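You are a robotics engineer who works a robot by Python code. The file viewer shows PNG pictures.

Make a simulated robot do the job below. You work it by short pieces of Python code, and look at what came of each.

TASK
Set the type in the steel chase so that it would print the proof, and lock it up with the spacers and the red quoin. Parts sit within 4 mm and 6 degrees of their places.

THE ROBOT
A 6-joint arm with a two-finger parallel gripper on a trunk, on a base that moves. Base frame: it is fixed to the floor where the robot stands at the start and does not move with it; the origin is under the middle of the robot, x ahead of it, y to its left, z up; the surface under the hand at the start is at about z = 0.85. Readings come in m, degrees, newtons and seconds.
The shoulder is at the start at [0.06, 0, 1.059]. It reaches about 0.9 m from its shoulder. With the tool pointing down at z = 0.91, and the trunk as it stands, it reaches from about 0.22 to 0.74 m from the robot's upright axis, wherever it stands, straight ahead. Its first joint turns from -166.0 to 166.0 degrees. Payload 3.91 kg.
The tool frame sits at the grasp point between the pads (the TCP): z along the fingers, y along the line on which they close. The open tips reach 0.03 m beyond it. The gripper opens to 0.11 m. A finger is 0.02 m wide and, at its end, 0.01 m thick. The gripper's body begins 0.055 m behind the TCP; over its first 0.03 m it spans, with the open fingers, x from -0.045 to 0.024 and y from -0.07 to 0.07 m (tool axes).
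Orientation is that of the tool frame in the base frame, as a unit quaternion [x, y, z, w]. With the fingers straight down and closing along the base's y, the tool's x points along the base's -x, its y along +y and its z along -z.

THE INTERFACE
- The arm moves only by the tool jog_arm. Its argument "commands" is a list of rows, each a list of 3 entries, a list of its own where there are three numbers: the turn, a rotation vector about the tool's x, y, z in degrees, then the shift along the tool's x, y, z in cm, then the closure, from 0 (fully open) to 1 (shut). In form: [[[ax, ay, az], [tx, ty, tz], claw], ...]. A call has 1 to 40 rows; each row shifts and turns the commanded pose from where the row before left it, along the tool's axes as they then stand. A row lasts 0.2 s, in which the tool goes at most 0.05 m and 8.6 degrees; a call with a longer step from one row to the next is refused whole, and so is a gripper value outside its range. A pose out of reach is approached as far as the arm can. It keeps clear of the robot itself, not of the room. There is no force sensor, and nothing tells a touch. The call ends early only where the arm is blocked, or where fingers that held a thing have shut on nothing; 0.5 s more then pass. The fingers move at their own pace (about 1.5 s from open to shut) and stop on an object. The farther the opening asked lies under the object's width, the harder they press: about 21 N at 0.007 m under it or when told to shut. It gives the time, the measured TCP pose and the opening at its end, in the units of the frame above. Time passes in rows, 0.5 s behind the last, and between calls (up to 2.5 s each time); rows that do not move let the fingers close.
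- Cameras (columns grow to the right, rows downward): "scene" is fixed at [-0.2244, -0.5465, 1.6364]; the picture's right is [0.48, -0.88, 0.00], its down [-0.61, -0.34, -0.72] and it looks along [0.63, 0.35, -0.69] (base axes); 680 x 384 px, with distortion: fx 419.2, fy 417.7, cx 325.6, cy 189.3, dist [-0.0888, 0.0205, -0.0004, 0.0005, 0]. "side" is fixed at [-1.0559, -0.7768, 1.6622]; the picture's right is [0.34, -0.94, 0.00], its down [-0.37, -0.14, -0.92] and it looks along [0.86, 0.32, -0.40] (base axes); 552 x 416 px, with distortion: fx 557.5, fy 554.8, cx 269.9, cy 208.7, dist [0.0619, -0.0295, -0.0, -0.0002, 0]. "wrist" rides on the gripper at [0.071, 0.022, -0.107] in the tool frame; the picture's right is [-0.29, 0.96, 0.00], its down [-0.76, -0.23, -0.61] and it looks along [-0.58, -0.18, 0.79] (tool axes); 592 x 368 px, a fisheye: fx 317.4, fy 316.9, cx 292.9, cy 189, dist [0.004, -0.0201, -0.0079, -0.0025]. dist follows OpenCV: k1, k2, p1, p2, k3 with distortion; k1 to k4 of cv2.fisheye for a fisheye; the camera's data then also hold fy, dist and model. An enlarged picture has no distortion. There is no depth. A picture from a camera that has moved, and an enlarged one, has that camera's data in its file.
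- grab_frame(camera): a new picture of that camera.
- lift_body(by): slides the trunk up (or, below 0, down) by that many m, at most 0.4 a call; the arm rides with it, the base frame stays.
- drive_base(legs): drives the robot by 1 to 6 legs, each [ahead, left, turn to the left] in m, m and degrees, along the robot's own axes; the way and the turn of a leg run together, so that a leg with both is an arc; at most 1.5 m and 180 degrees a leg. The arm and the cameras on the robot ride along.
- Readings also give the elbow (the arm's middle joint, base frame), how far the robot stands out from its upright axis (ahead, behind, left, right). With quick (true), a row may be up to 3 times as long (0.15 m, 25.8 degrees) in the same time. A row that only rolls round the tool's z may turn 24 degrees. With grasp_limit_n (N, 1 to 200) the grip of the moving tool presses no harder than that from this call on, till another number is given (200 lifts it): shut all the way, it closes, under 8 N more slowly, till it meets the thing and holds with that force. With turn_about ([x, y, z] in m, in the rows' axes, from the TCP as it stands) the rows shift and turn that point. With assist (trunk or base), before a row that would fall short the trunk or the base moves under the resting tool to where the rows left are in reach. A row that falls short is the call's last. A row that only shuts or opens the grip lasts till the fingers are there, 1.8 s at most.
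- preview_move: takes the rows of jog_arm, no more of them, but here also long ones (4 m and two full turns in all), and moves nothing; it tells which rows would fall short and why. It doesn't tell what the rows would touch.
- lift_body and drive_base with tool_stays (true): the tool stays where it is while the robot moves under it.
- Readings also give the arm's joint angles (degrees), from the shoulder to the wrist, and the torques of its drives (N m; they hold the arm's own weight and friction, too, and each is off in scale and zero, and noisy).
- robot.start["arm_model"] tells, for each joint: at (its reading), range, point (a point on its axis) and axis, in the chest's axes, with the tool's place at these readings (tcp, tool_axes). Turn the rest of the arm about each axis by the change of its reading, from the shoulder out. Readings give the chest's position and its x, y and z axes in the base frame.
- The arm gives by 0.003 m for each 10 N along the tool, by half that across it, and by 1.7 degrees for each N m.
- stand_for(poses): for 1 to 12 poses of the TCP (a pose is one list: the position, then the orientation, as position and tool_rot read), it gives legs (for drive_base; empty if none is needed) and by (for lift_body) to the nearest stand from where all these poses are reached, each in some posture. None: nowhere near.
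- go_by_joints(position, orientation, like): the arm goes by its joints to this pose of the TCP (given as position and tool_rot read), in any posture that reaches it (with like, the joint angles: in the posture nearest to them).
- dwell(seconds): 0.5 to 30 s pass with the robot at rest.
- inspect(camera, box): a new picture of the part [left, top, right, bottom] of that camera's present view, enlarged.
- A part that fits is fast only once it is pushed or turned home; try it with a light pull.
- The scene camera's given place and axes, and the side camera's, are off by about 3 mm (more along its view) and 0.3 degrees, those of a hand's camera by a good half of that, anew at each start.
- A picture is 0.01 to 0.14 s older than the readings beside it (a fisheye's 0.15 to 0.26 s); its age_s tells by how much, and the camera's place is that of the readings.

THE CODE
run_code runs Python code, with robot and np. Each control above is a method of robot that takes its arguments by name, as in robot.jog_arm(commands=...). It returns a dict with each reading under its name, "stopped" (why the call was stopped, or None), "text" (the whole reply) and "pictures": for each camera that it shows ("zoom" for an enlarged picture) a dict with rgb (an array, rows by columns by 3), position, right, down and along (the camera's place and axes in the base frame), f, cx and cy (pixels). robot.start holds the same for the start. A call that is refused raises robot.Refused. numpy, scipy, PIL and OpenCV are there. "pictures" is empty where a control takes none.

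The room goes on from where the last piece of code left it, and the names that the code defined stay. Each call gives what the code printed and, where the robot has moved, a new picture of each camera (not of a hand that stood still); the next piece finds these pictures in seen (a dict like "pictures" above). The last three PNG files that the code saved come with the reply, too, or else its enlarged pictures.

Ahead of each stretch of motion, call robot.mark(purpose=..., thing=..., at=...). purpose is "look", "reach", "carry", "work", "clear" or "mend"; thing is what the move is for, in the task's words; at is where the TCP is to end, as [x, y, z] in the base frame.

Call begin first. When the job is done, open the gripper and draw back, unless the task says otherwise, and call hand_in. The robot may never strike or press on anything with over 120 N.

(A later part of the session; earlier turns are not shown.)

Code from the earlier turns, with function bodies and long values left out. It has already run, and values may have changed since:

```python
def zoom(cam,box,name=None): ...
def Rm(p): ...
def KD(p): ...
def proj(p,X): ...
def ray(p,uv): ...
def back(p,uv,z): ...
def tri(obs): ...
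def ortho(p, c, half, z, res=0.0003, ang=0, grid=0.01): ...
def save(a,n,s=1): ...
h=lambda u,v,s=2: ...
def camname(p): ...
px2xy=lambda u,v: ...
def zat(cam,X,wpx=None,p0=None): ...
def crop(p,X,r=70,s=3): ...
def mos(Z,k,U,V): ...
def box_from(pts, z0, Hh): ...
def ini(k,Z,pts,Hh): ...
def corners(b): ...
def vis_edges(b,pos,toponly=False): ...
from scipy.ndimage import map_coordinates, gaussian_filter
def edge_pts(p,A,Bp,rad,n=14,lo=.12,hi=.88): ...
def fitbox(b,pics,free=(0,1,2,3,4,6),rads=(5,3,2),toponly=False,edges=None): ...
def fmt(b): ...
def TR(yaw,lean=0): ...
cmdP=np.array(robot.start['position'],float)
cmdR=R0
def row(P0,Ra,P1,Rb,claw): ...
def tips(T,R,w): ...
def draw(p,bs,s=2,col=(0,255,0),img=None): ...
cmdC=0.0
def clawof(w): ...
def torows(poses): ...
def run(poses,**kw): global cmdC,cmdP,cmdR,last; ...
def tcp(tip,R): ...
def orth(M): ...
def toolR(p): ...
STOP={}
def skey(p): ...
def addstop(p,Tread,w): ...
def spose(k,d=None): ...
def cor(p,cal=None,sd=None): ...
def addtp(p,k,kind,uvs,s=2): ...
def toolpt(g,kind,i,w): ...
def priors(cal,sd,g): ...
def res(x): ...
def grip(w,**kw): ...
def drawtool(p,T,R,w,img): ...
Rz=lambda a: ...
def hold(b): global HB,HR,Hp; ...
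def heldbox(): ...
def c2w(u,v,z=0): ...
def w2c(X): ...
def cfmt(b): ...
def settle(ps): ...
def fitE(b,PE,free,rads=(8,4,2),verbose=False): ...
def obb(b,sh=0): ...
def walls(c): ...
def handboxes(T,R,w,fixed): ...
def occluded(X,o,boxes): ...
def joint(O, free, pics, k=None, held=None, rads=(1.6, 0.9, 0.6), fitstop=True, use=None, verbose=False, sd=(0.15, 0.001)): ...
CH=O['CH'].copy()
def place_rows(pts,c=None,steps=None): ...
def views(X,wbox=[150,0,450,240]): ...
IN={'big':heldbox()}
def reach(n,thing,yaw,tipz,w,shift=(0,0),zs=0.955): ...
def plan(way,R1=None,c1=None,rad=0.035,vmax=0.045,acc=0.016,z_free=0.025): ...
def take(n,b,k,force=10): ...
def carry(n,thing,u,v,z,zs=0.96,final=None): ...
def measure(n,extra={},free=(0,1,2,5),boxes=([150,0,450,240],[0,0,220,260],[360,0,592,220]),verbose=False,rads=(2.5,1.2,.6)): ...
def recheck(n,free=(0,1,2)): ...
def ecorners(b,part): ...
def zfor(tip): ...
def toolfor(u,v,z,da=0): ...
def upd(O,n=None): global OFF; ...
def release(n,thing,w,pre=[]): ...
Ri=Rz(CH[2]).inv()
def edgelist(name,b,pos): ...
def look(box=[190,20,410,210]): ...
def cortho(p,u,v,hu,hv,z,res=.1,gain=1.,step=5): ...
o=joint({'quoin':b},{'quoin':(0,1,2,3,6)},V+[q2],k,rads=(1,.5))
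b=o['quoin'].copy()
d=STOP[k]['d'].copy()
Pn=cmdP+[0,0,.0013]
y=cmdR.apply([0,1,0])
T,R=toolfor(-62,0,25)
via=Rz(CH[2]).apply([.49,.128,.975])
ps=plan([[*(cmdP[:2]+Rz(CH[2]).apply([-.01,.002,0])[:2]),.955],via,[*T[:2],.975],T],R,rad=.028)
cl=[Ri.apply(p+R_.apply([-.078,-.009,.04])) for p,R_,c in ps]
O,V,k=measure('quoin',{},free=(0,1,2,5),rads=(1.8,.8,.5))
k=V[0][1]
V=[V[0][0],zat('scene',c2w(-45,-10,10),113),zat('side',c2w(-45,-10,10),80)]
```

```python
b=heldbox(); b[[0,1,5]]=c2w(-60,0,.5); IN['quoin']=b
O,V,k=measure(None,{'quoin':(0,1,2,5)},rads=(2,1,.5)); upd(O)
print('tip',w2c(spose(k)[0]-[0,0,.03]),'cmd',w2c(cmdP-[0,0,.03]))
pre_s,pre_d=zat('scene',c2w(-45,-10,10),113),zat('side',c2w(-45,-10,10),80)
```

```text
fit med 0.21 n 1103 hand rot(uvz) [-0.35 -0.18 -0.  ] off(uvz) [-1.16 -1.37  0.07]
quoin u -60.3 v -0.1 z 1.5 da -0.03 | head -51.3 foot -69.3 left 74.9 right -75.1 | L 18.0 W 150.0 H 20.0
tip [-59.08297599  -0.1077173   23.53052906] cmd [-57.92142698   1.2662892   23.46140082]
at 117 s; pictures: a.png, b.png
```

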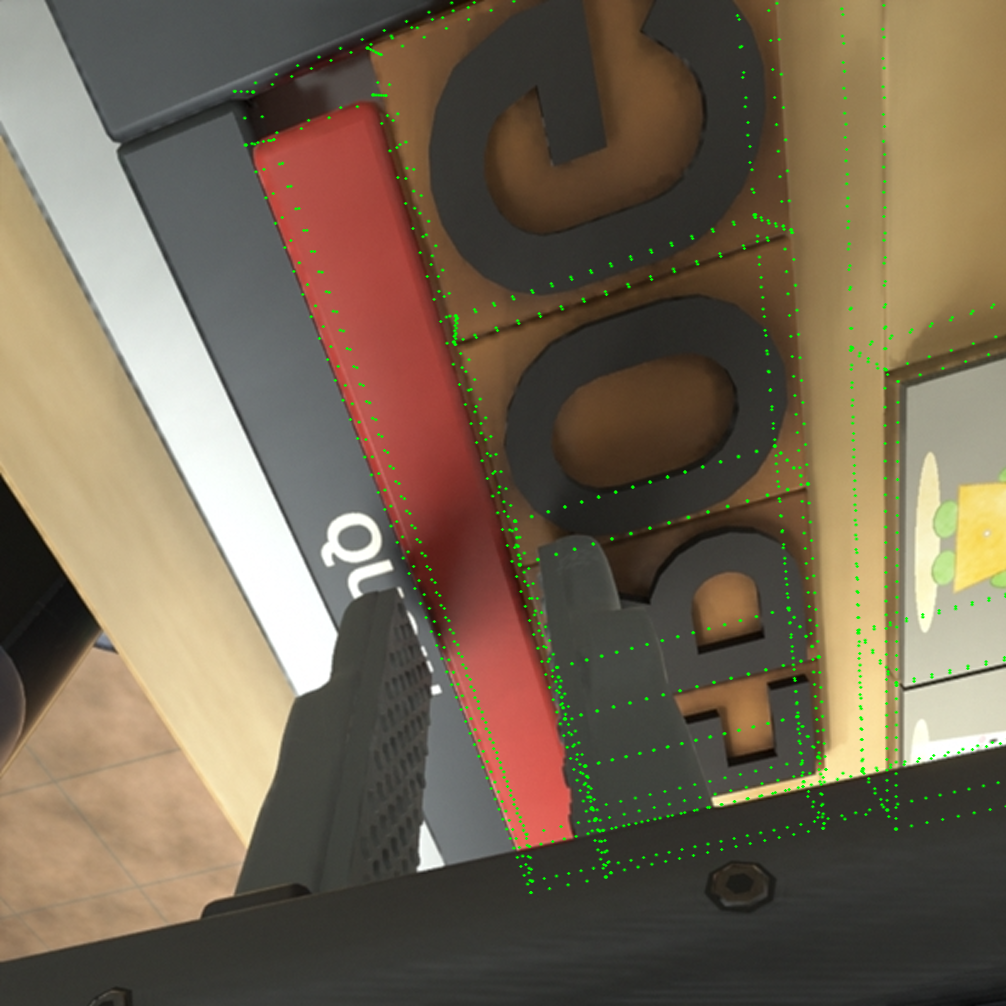

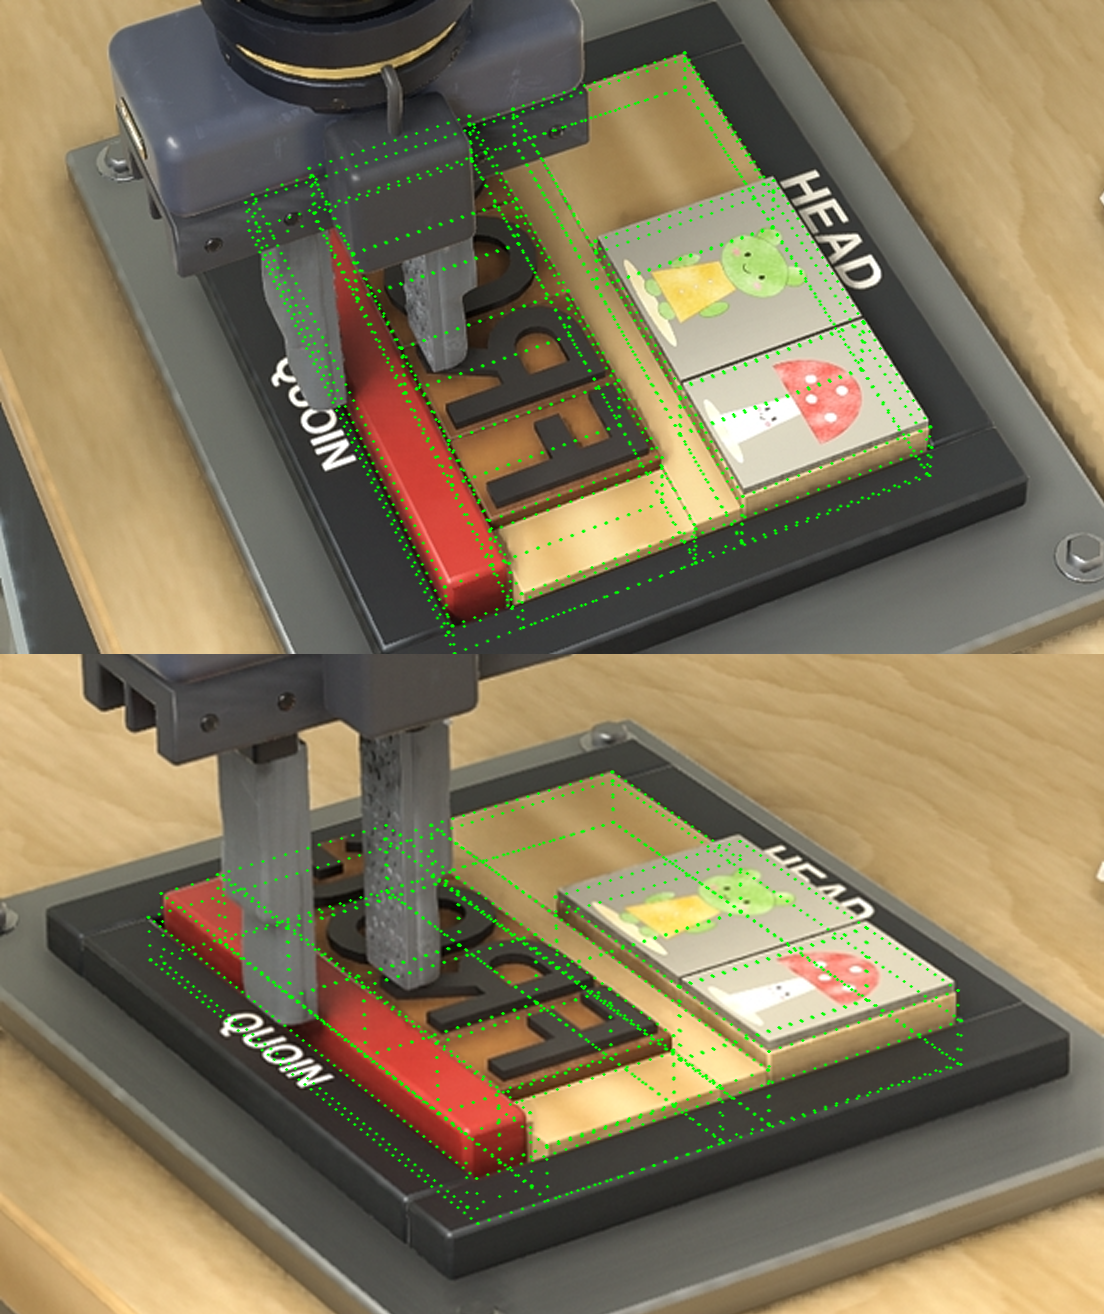

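```python
OFF=Rz(CH[2]).apply([-.0012,-.0014,0])
tipT=lambda u,v,z:c2w(u,v,z+30)-OFF
robot.mark(purpose='work',thing='red quoin',at=list(tipT(-62.3,0,20)))
ps=[(tipT(-62.3,0,24.5),cmdR,cmdC),(tipT(-62.3,0,24.5),cmdR,1.)]+[(tipT(-62.3,0,z),cmdR,1.) for z in (22,19.5,17,15,14,14,14)]
run(ps)
IN['quoin'][5]=CH[5]+.0007
O,V,k=measure(None,{'quoin':(0,1,2,5)},rads=(4,2,1,.5)); upd(O)
print('tip',w2c(spose(k)[0]-[0,0,.03]))
pr_d=zat('side',c2w(-45,-10,10),80)
save(np.hstack([pre_d['rgb'][100:330,100:380],pr_d['rgb'][100:330,100:380]]),'c',2.6)
```

```text
rows 9 stopped None pos [0.2717, -0.1698, 0.9134] err mm [-1.3 -1.6  7. ] deg [-0.1  -0.05  0.13] w 0.0002 
  q [38.7, 20.9, 0.0, 123.9, 0.0, 35.1, 87.7] tq [-0.16, -3.91, 0.16, -1.83, 0.01, -0.32, 0.08] chest [-0.0002, 0.0008, 1.059]
fit med 0.22 n 830 hand rot(uvz) [0.13 0.18 0.37] off(uvz) [-1.06 -2.36  0.37]
quoin u -59.4 v -0.4 z -1.1 da 0.76 | head -50.4 foot -68.4 left 74.6 right -75.4 | L 18.0 W 150.0 H 20.0
tip [-62.15520394  -0.95988588  14.37218091]
at 119 s; pictures: scene, wrist, side, a.png, b.png, c.png
```

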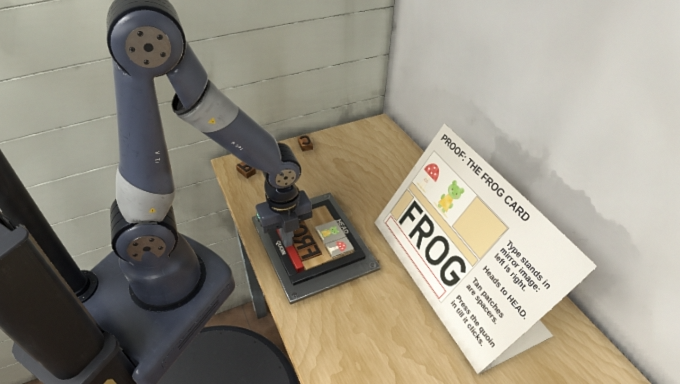

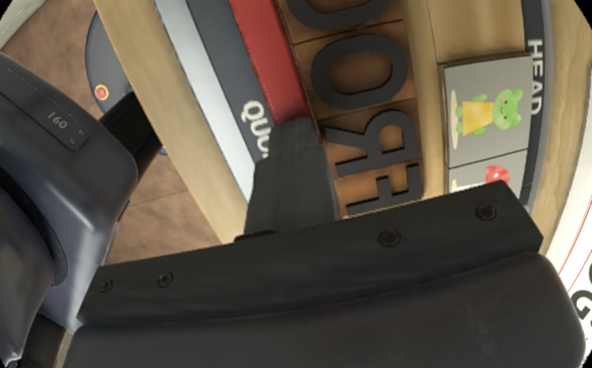

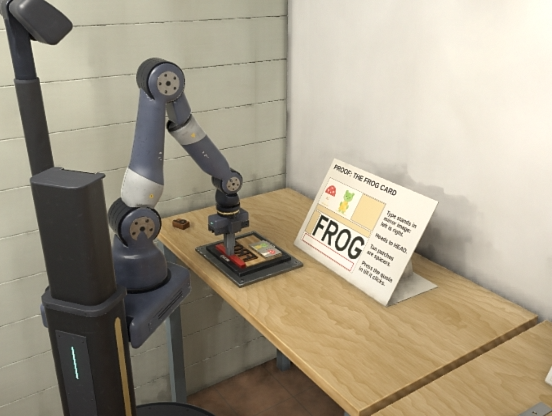

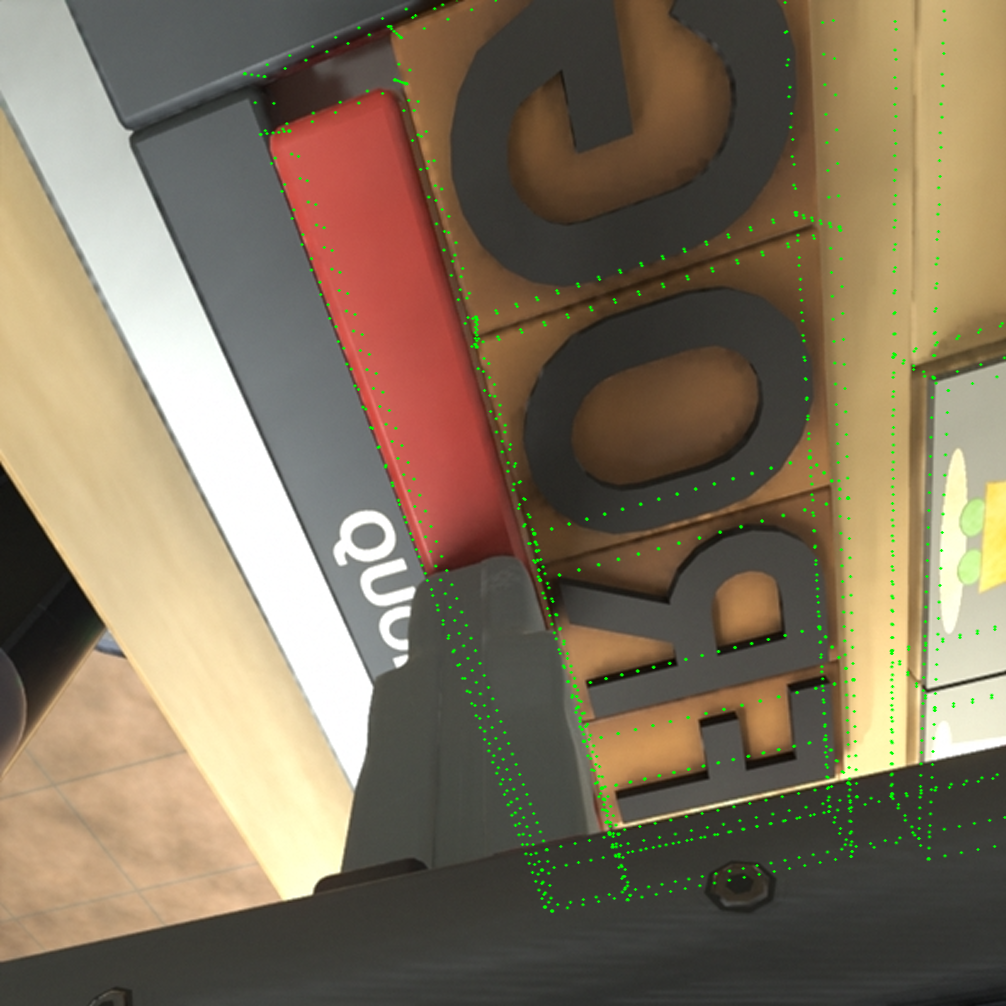

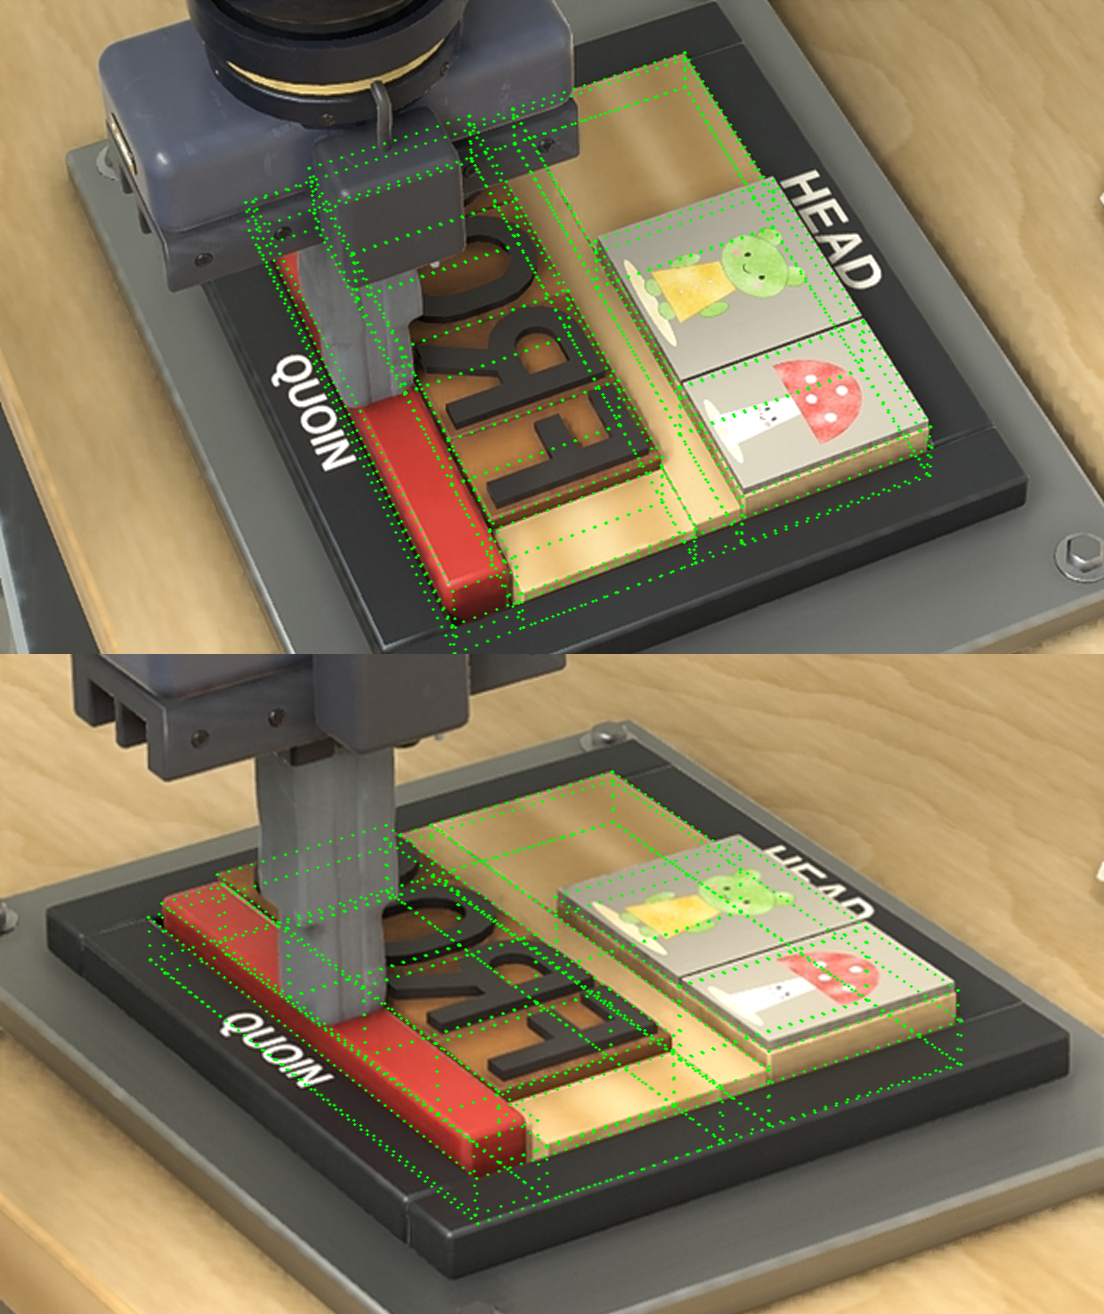

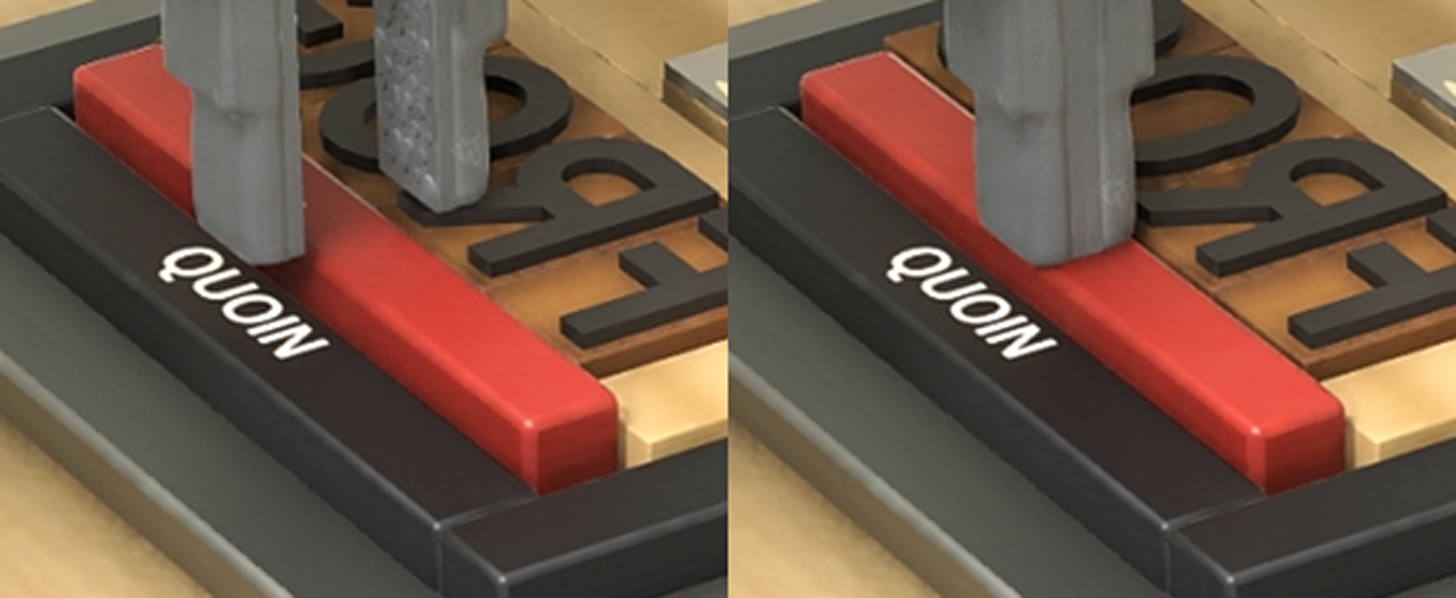

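```python
def qmeas(dz):
    p,k=look([150,0,450,240]); STOP[k]['T0']=cmdP+[0,0,dz]; STOP[k]['d']=np.r_[0,0,0,OFF]
    IN['quoin'][[0,1,5]]=c2w(-60.3,0,.5); IN['quoin'][2]=CH[2]
    O,V,k=measure(None,{'quoin':(0,1,2,5)},rads=(2,1,.5)); print('tip',w2c(spose(k)[0]-[0,0,.03]).round(1)); return O,V,k
def qdrop(p):
    # shift of the quoin's top edges against the picture before pressing (mm, up +)
    out=[]
    for v0,v1 in ((45,70),(-70,-40)):
        r=[]
        for pp in (pre_d,p):
            zs=np.arange(17,25,.05); prof=0
            for v in np.linspace(v0,v1,30):
                uv=proj(cor(pp),np.array([c2w(-51.7,v,z) for z in zs])); im=pp['rgb'].astype(float)
                c=np.stack([map_coordinates(im[...,i],[uv[:,1],uv[:,0]],order=1) for i in range(3)],1); prof=prof+(c[:,1]-c[:,2])/c.sum(1)
            g=np.gradient(gaussian_filter(prof,4)); r.append(zs[np.argmax(g)])
        out.append(np.round(r,2).tolist())
    return out
O,V,k=qmeas(.0065); print(qdrop(pr_d))
```

```text
fit med 0.21 n 1011 hand rot(uvz) [-0.2  -0.28  0.07] off(uvz) [-1.09 -2.12  0.39]
quoin u -60.5 v -0.2 z 0.4 da 0.02 | head -51.5 foot -69.5 left 74.8 right -75.2 | L 18.0 W 150.0 H 20.0
tip [-62.2  -0.7  20.9]
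[[24.5, 20.05], [21.5, 20.0]]
at 119 s; pictures: a.png, b.png
```

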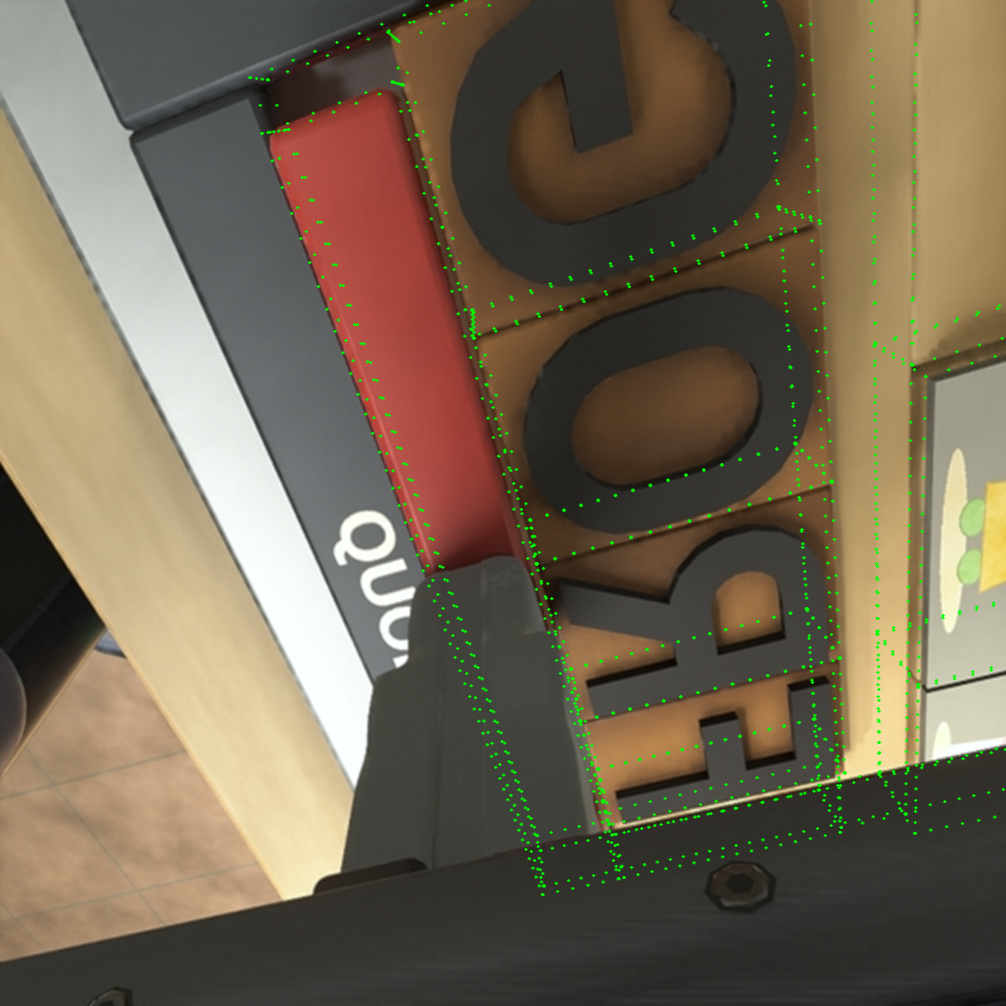

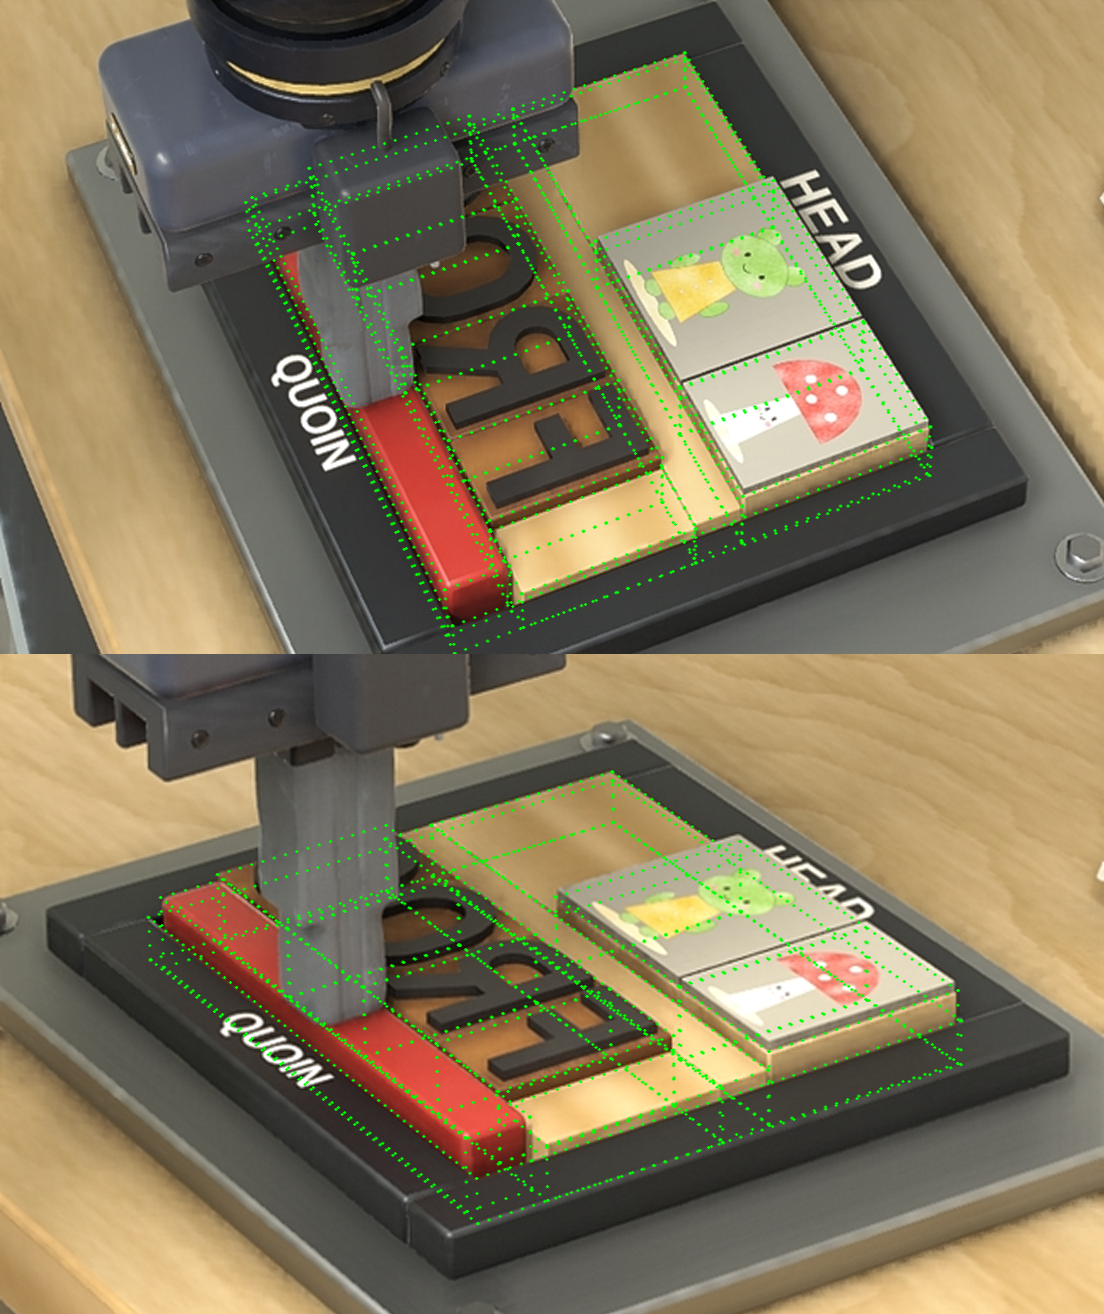

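```python
run([(tipT(-62.3,0,z),cmdR,1.) for z in (12.5,11,10,10)])
O,V,k=qmeas(.0105); pr2=zat('side',c2w(-45,-10,10),80); print(qdrop(pr2))
save(np.hstack([x['rgb'][215:305,270:370] for x in (pre_d,pr_d,pr2)]),'c',5)
```

```text
rows 4 stopped None pos [0.2717, -0.1698, 0.9133] err mm [-1.3 -1.6 10.9] deg [-0.2  -0.1   0.13] w 0.0002 
  q [38.7, 20.9, 0.0, 123.9, 0.0, 35.0, 87.7] tq [-0.41, -0.72, 0.21, -0.07, -0.05, -0.54, 0.07] chest [-0.0006, 0.0011, 1.0592]
fit med 0.21 n 1012 hand rot(uvz) [-0.2  -0.3   0.08] off(uvz) [-1.07 -2.12  0.39]
quoin u -60.5 v -0.2 z 0.4 da 0.00 | head -51.5 foot -69.5 left 74.8 right -75.2 | L 18.0 W 150.0 H 20.0
tip [-62.2  -0.7  20.9]
[[24.5, 20.05], [21.5, 20.0]]
at 120 s; pictures: scene, wrist, side, a.png, b.png, c.png
```

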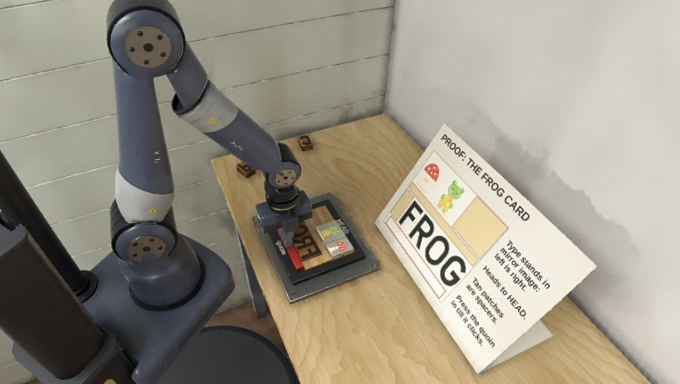

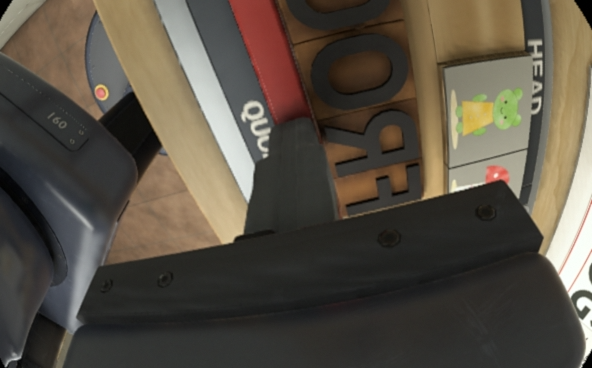

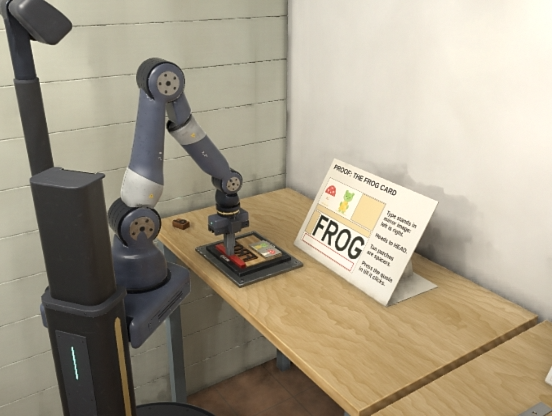

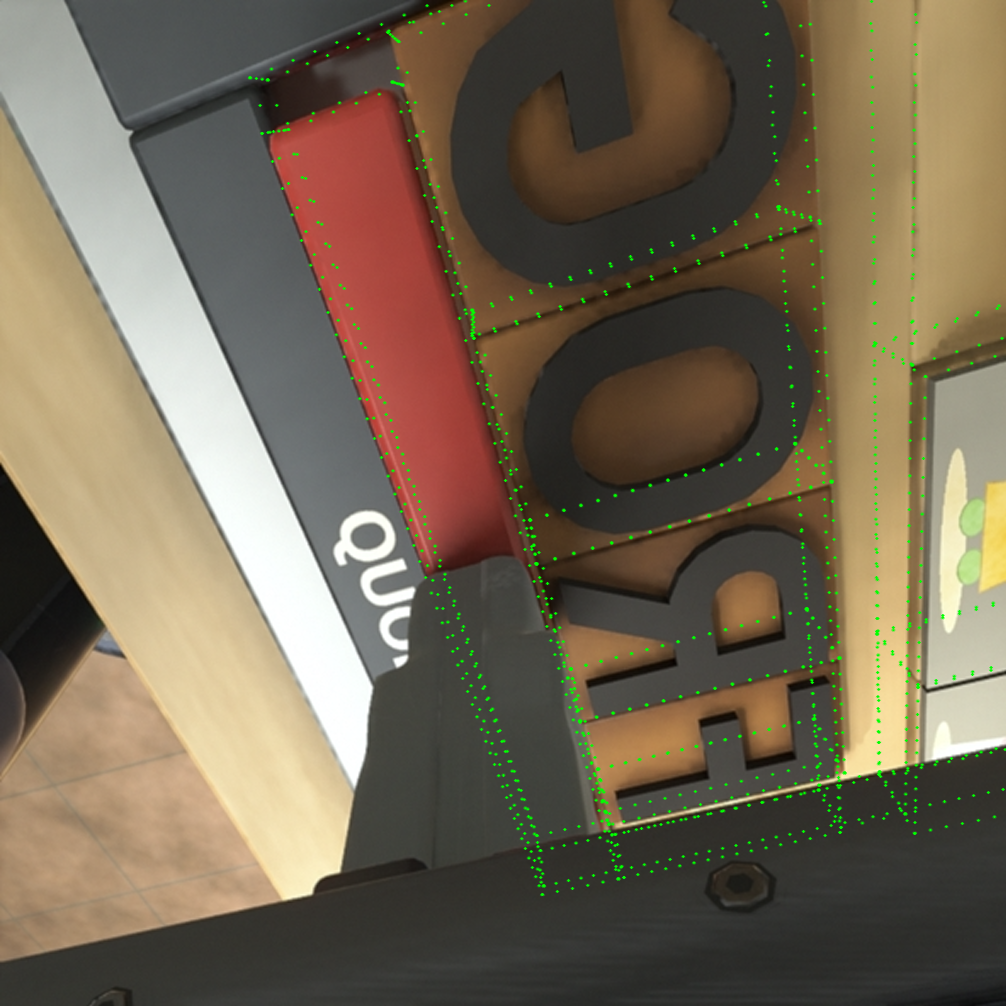

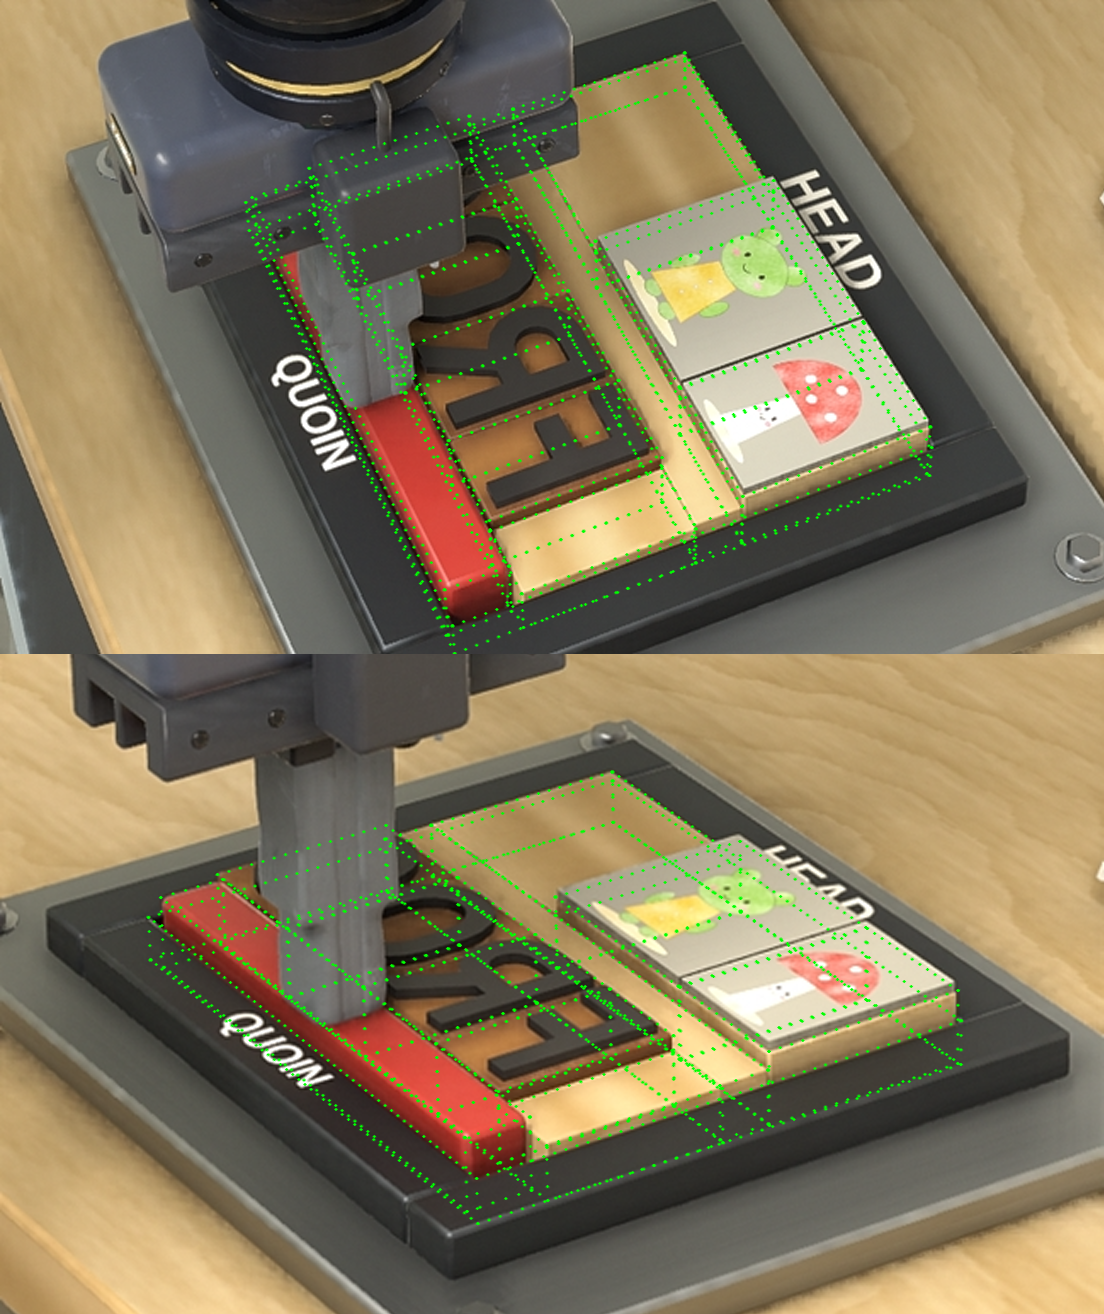

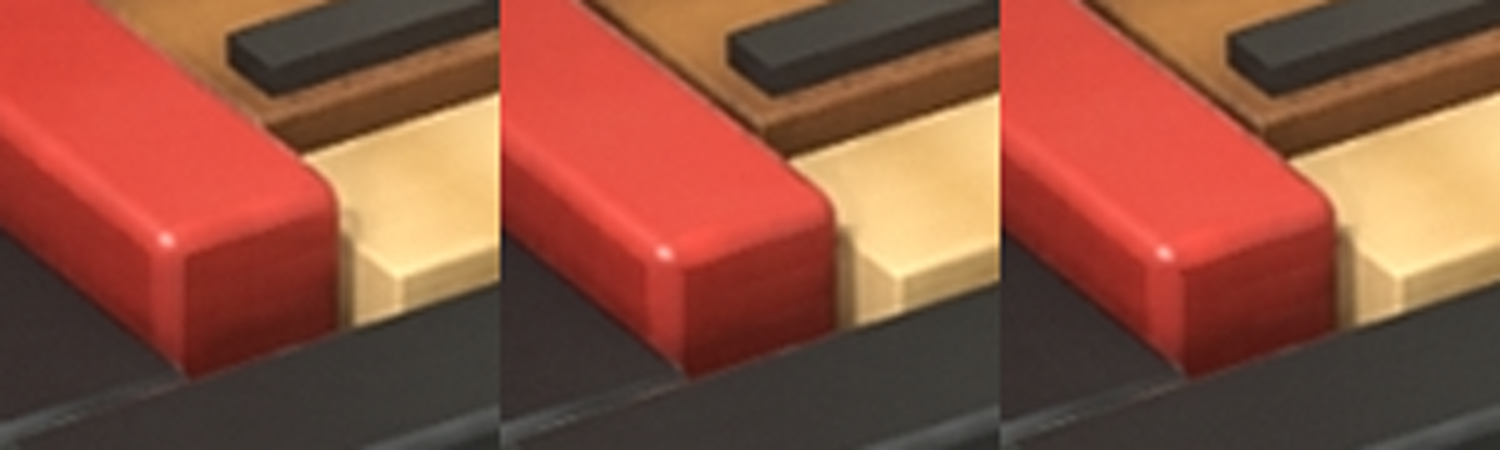

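```python
OFF=Rz(CH[2]).apply([-.0011,-.0016,.0003]); T=tipT(-60.5,-72,16.6)
robot.mark(purpose='reach',thing='red quoin',at=list(T))
ps=[(tipT(u,v,z),cmdR,c) for u,v,z,c in ((-62.3,0,17,1),(-62.3,0,27,1),(-62,-8,35,clawof(.012)),(-61.6,-28,38,clawof(.026)),(-61,-50,38,clawof(.028)),(-60.6,-66,35,clawof(.028)),(-60.5,-72,29,clawof(.028)),(-60.5,-72,23,clawof(.028)),(-60.5,-72,18.5,clawof(.028)),(-60.5,-72,16.6,clawof(.028)))]
run(settle(ps))
O,V,k=qmeas(0); pr3=zat('side',c2w(-45,-10,10),80); print(qdrop(pr3))
save(np.hstack([x['rgb'][95:185,110:210] for x in (pre_d,pr2,pr3)]),'c',5)
```

```text
rows 12 stopped None pos [0.2296, -0.2285, 0.9079] err mm [-2.2 -1.5 -0.8] deg [ 0.15 -0.05  0.13] w 0.0275 
  q [53.3, 22.9, 0.0, 121.7, 0.0, 35.4, 73.0] tq [-0.33, -9.18, 0.32, -3.88, -0.12, 0.0, 0.12] chest [0.0003, 0.0003, 1.0589]
fit med 0.20 n 806 hand rot(uvz) [-0.08 -0.11  0.02] off(uvz) [-1.64 -2.    1.14]
quoin u -60.4 v 0.1 z 0.5 da 0.03 | head -51.4 foot -69.4 left 75.1 right -74.9 | L 18.0 W 150.0 H 20.0
tip [-61.  -72.4  17.4]
[[24.5, 20.0], [21.5, 20.15]]
at 123 s; pictures: scene, wrist, side, a.png, b.png, c.png
```

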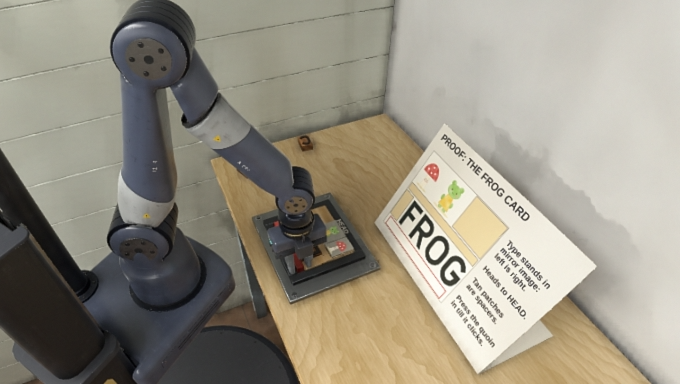

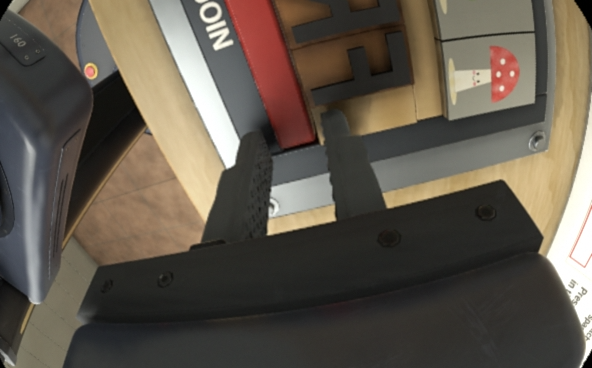

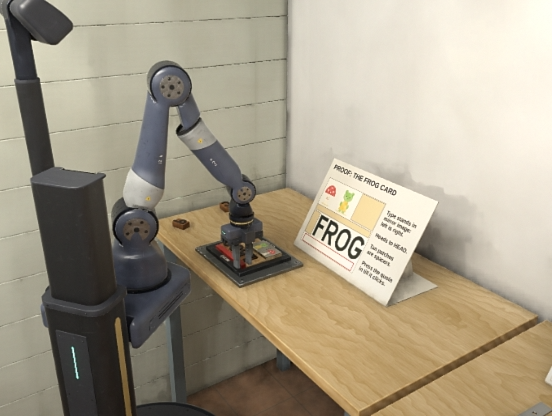

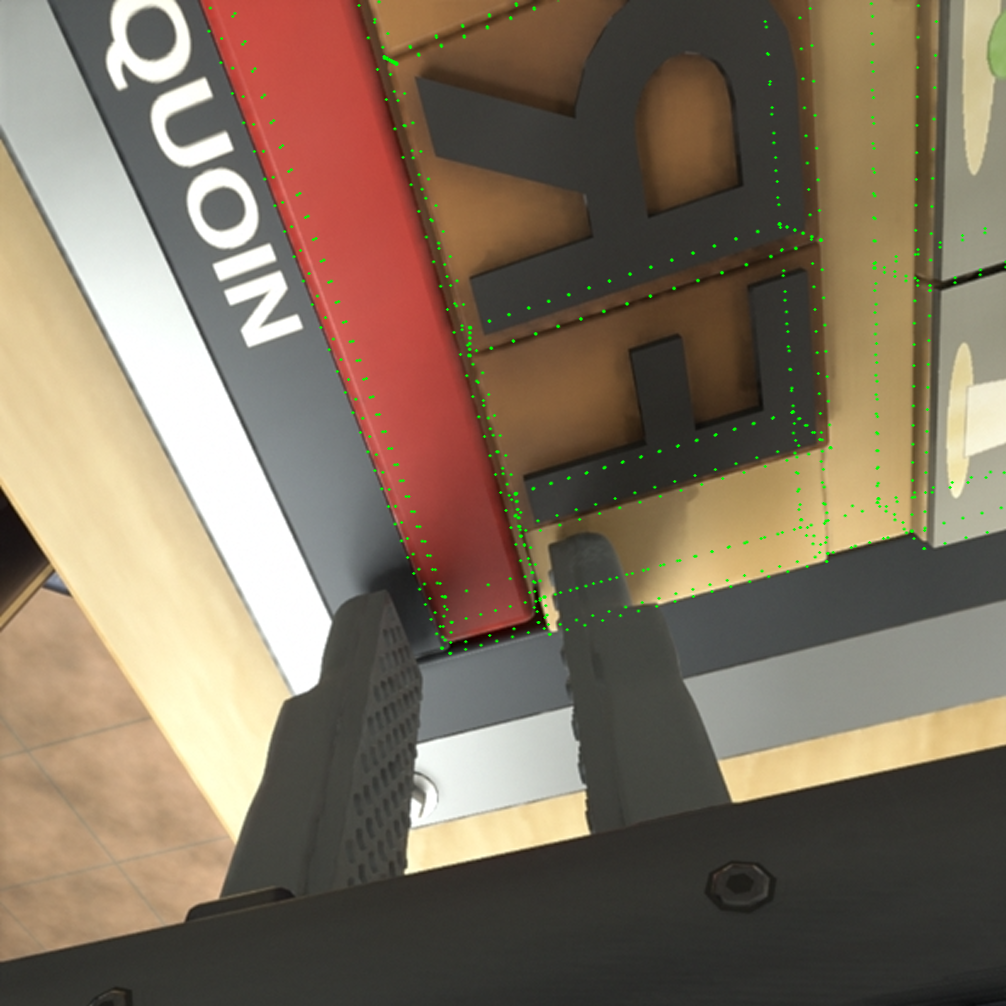

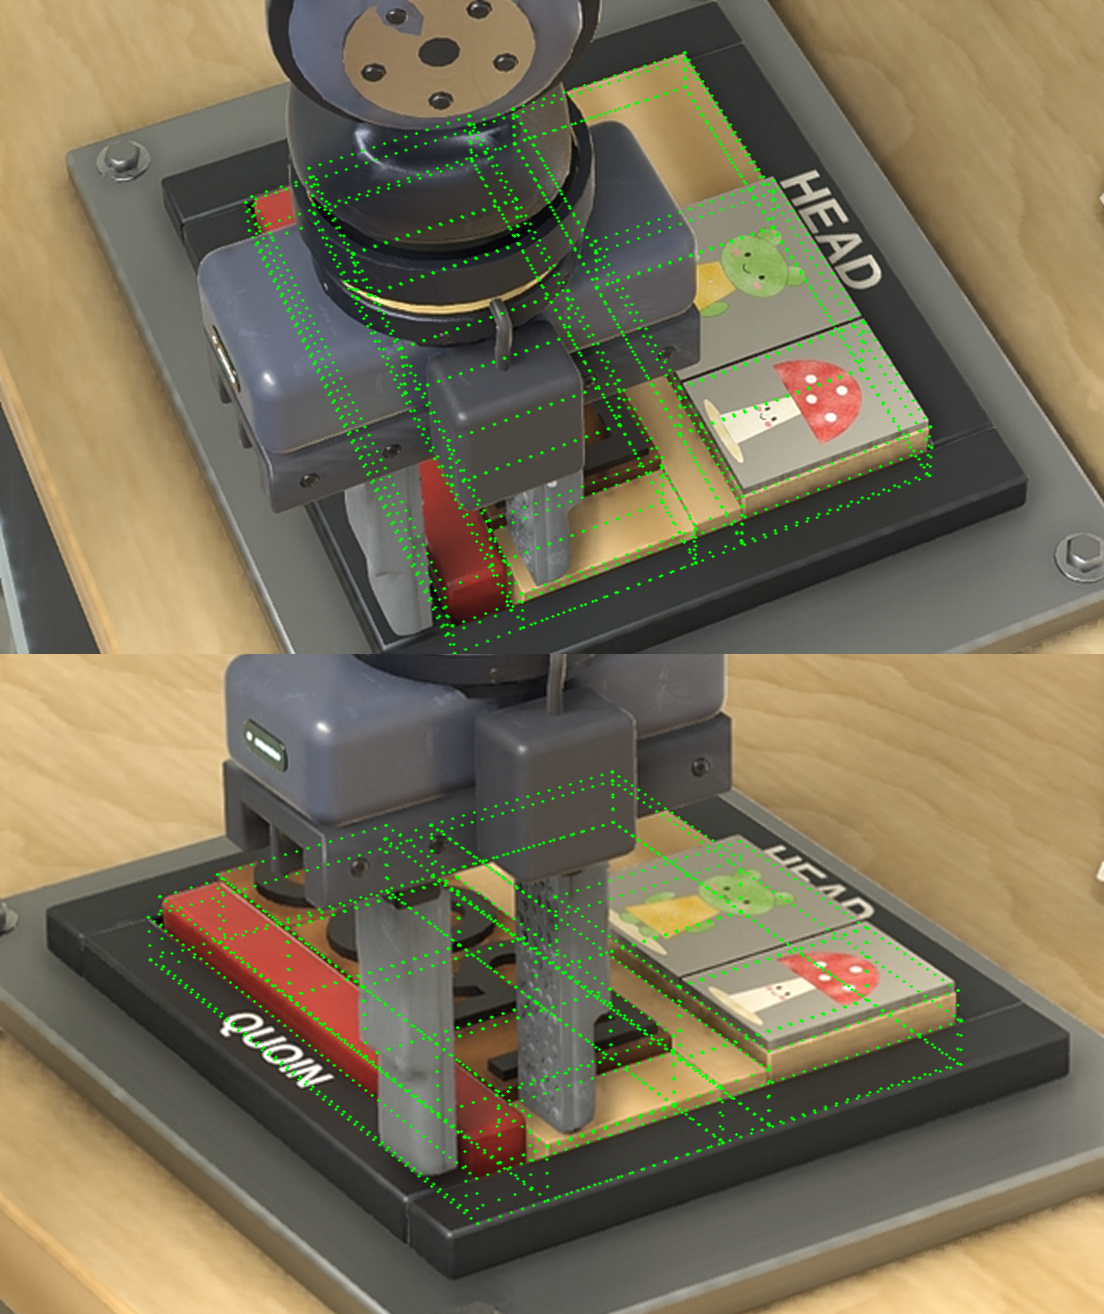

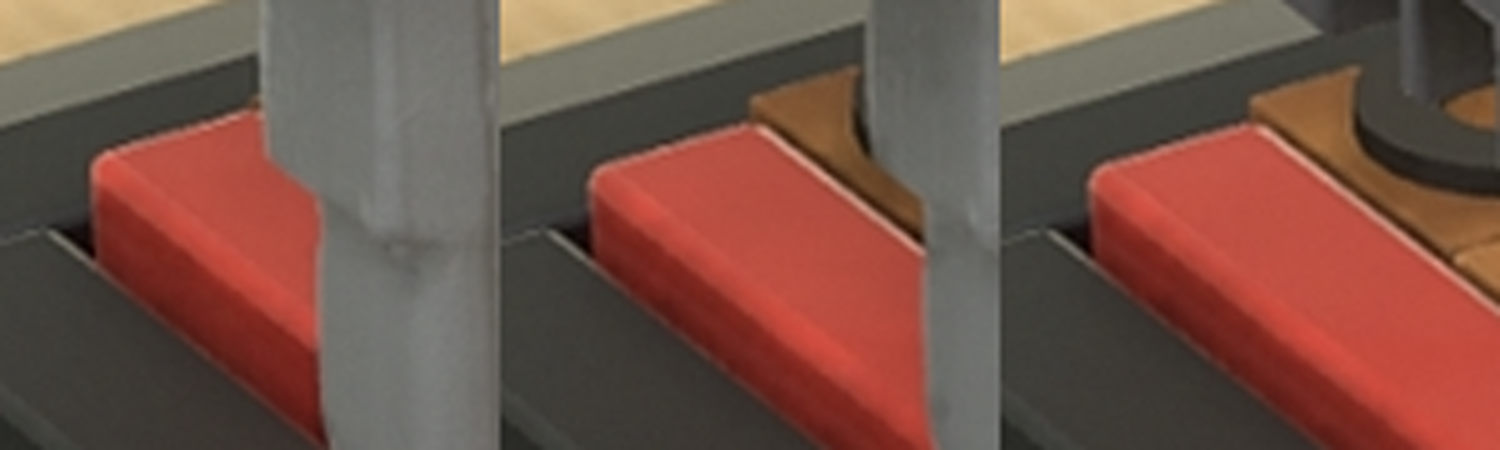

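```python
robot.mark(purpose='work',thing='red quoin',at=list(cmdP+[0,0,.0015]))
grip(0,grasp_limit_n=3)
pa=zat('side',c2w(-45,-10,10),80); wa,_=look([220,60,380,200])
P0=cmdP.copy()
run([(P0+[0,0,z],cmdR,1.) for z in (.0008,.0016,.0016,.0016)])
pb=zat('side',c2w(-45,-10,10),80); wb,_=look([220,60,380,200]); print(qdrop(pa),qdrop(pb))
save(np.hstack([x['rgb'][215:305,270:370] for x in (pr3,pa,pb)]),'c',5); save(np.hstack([wa['rgb'],wb['rgb']]),'a')
```

```text
rows 1 stopped None pos [0.2298, -0.2287, 0.9101] err mm [-2.  -1.7  1.4] deg [ 0.15 -0.05  0.13] w 0.0177 
  q [53.3, 23.0, 0.0, 121.6, 0.0, 35.4, 73.0] tq [-0.24, -8.59, 0.42, -3.85, -0.08, -0.06, 0.09] chest [0.0003, 0.0003, 1.0589]
rows 4 stopped None pos [0.2307, -0.2289, 0.911] err mm [-1.1 -1.9  0.7] deg [ 0.15 -0.05  0.13] w 0.0179 
  q [53.2, 22.8, 0.0, 121.6, -0.1, 35.7, 73.1] tq [-0.08, -10.01, 0.29, -4.8, -0.06, -0.12, 0.05] chest [0.0003, 0.0003, 1.0589]
[[24.5, 20.0], [21.5, 20.15]] [[24.5, 19.95], [21.5, 20.2]]
at 125 s; pictures: scene, wrist, side, c.png, a.png
```

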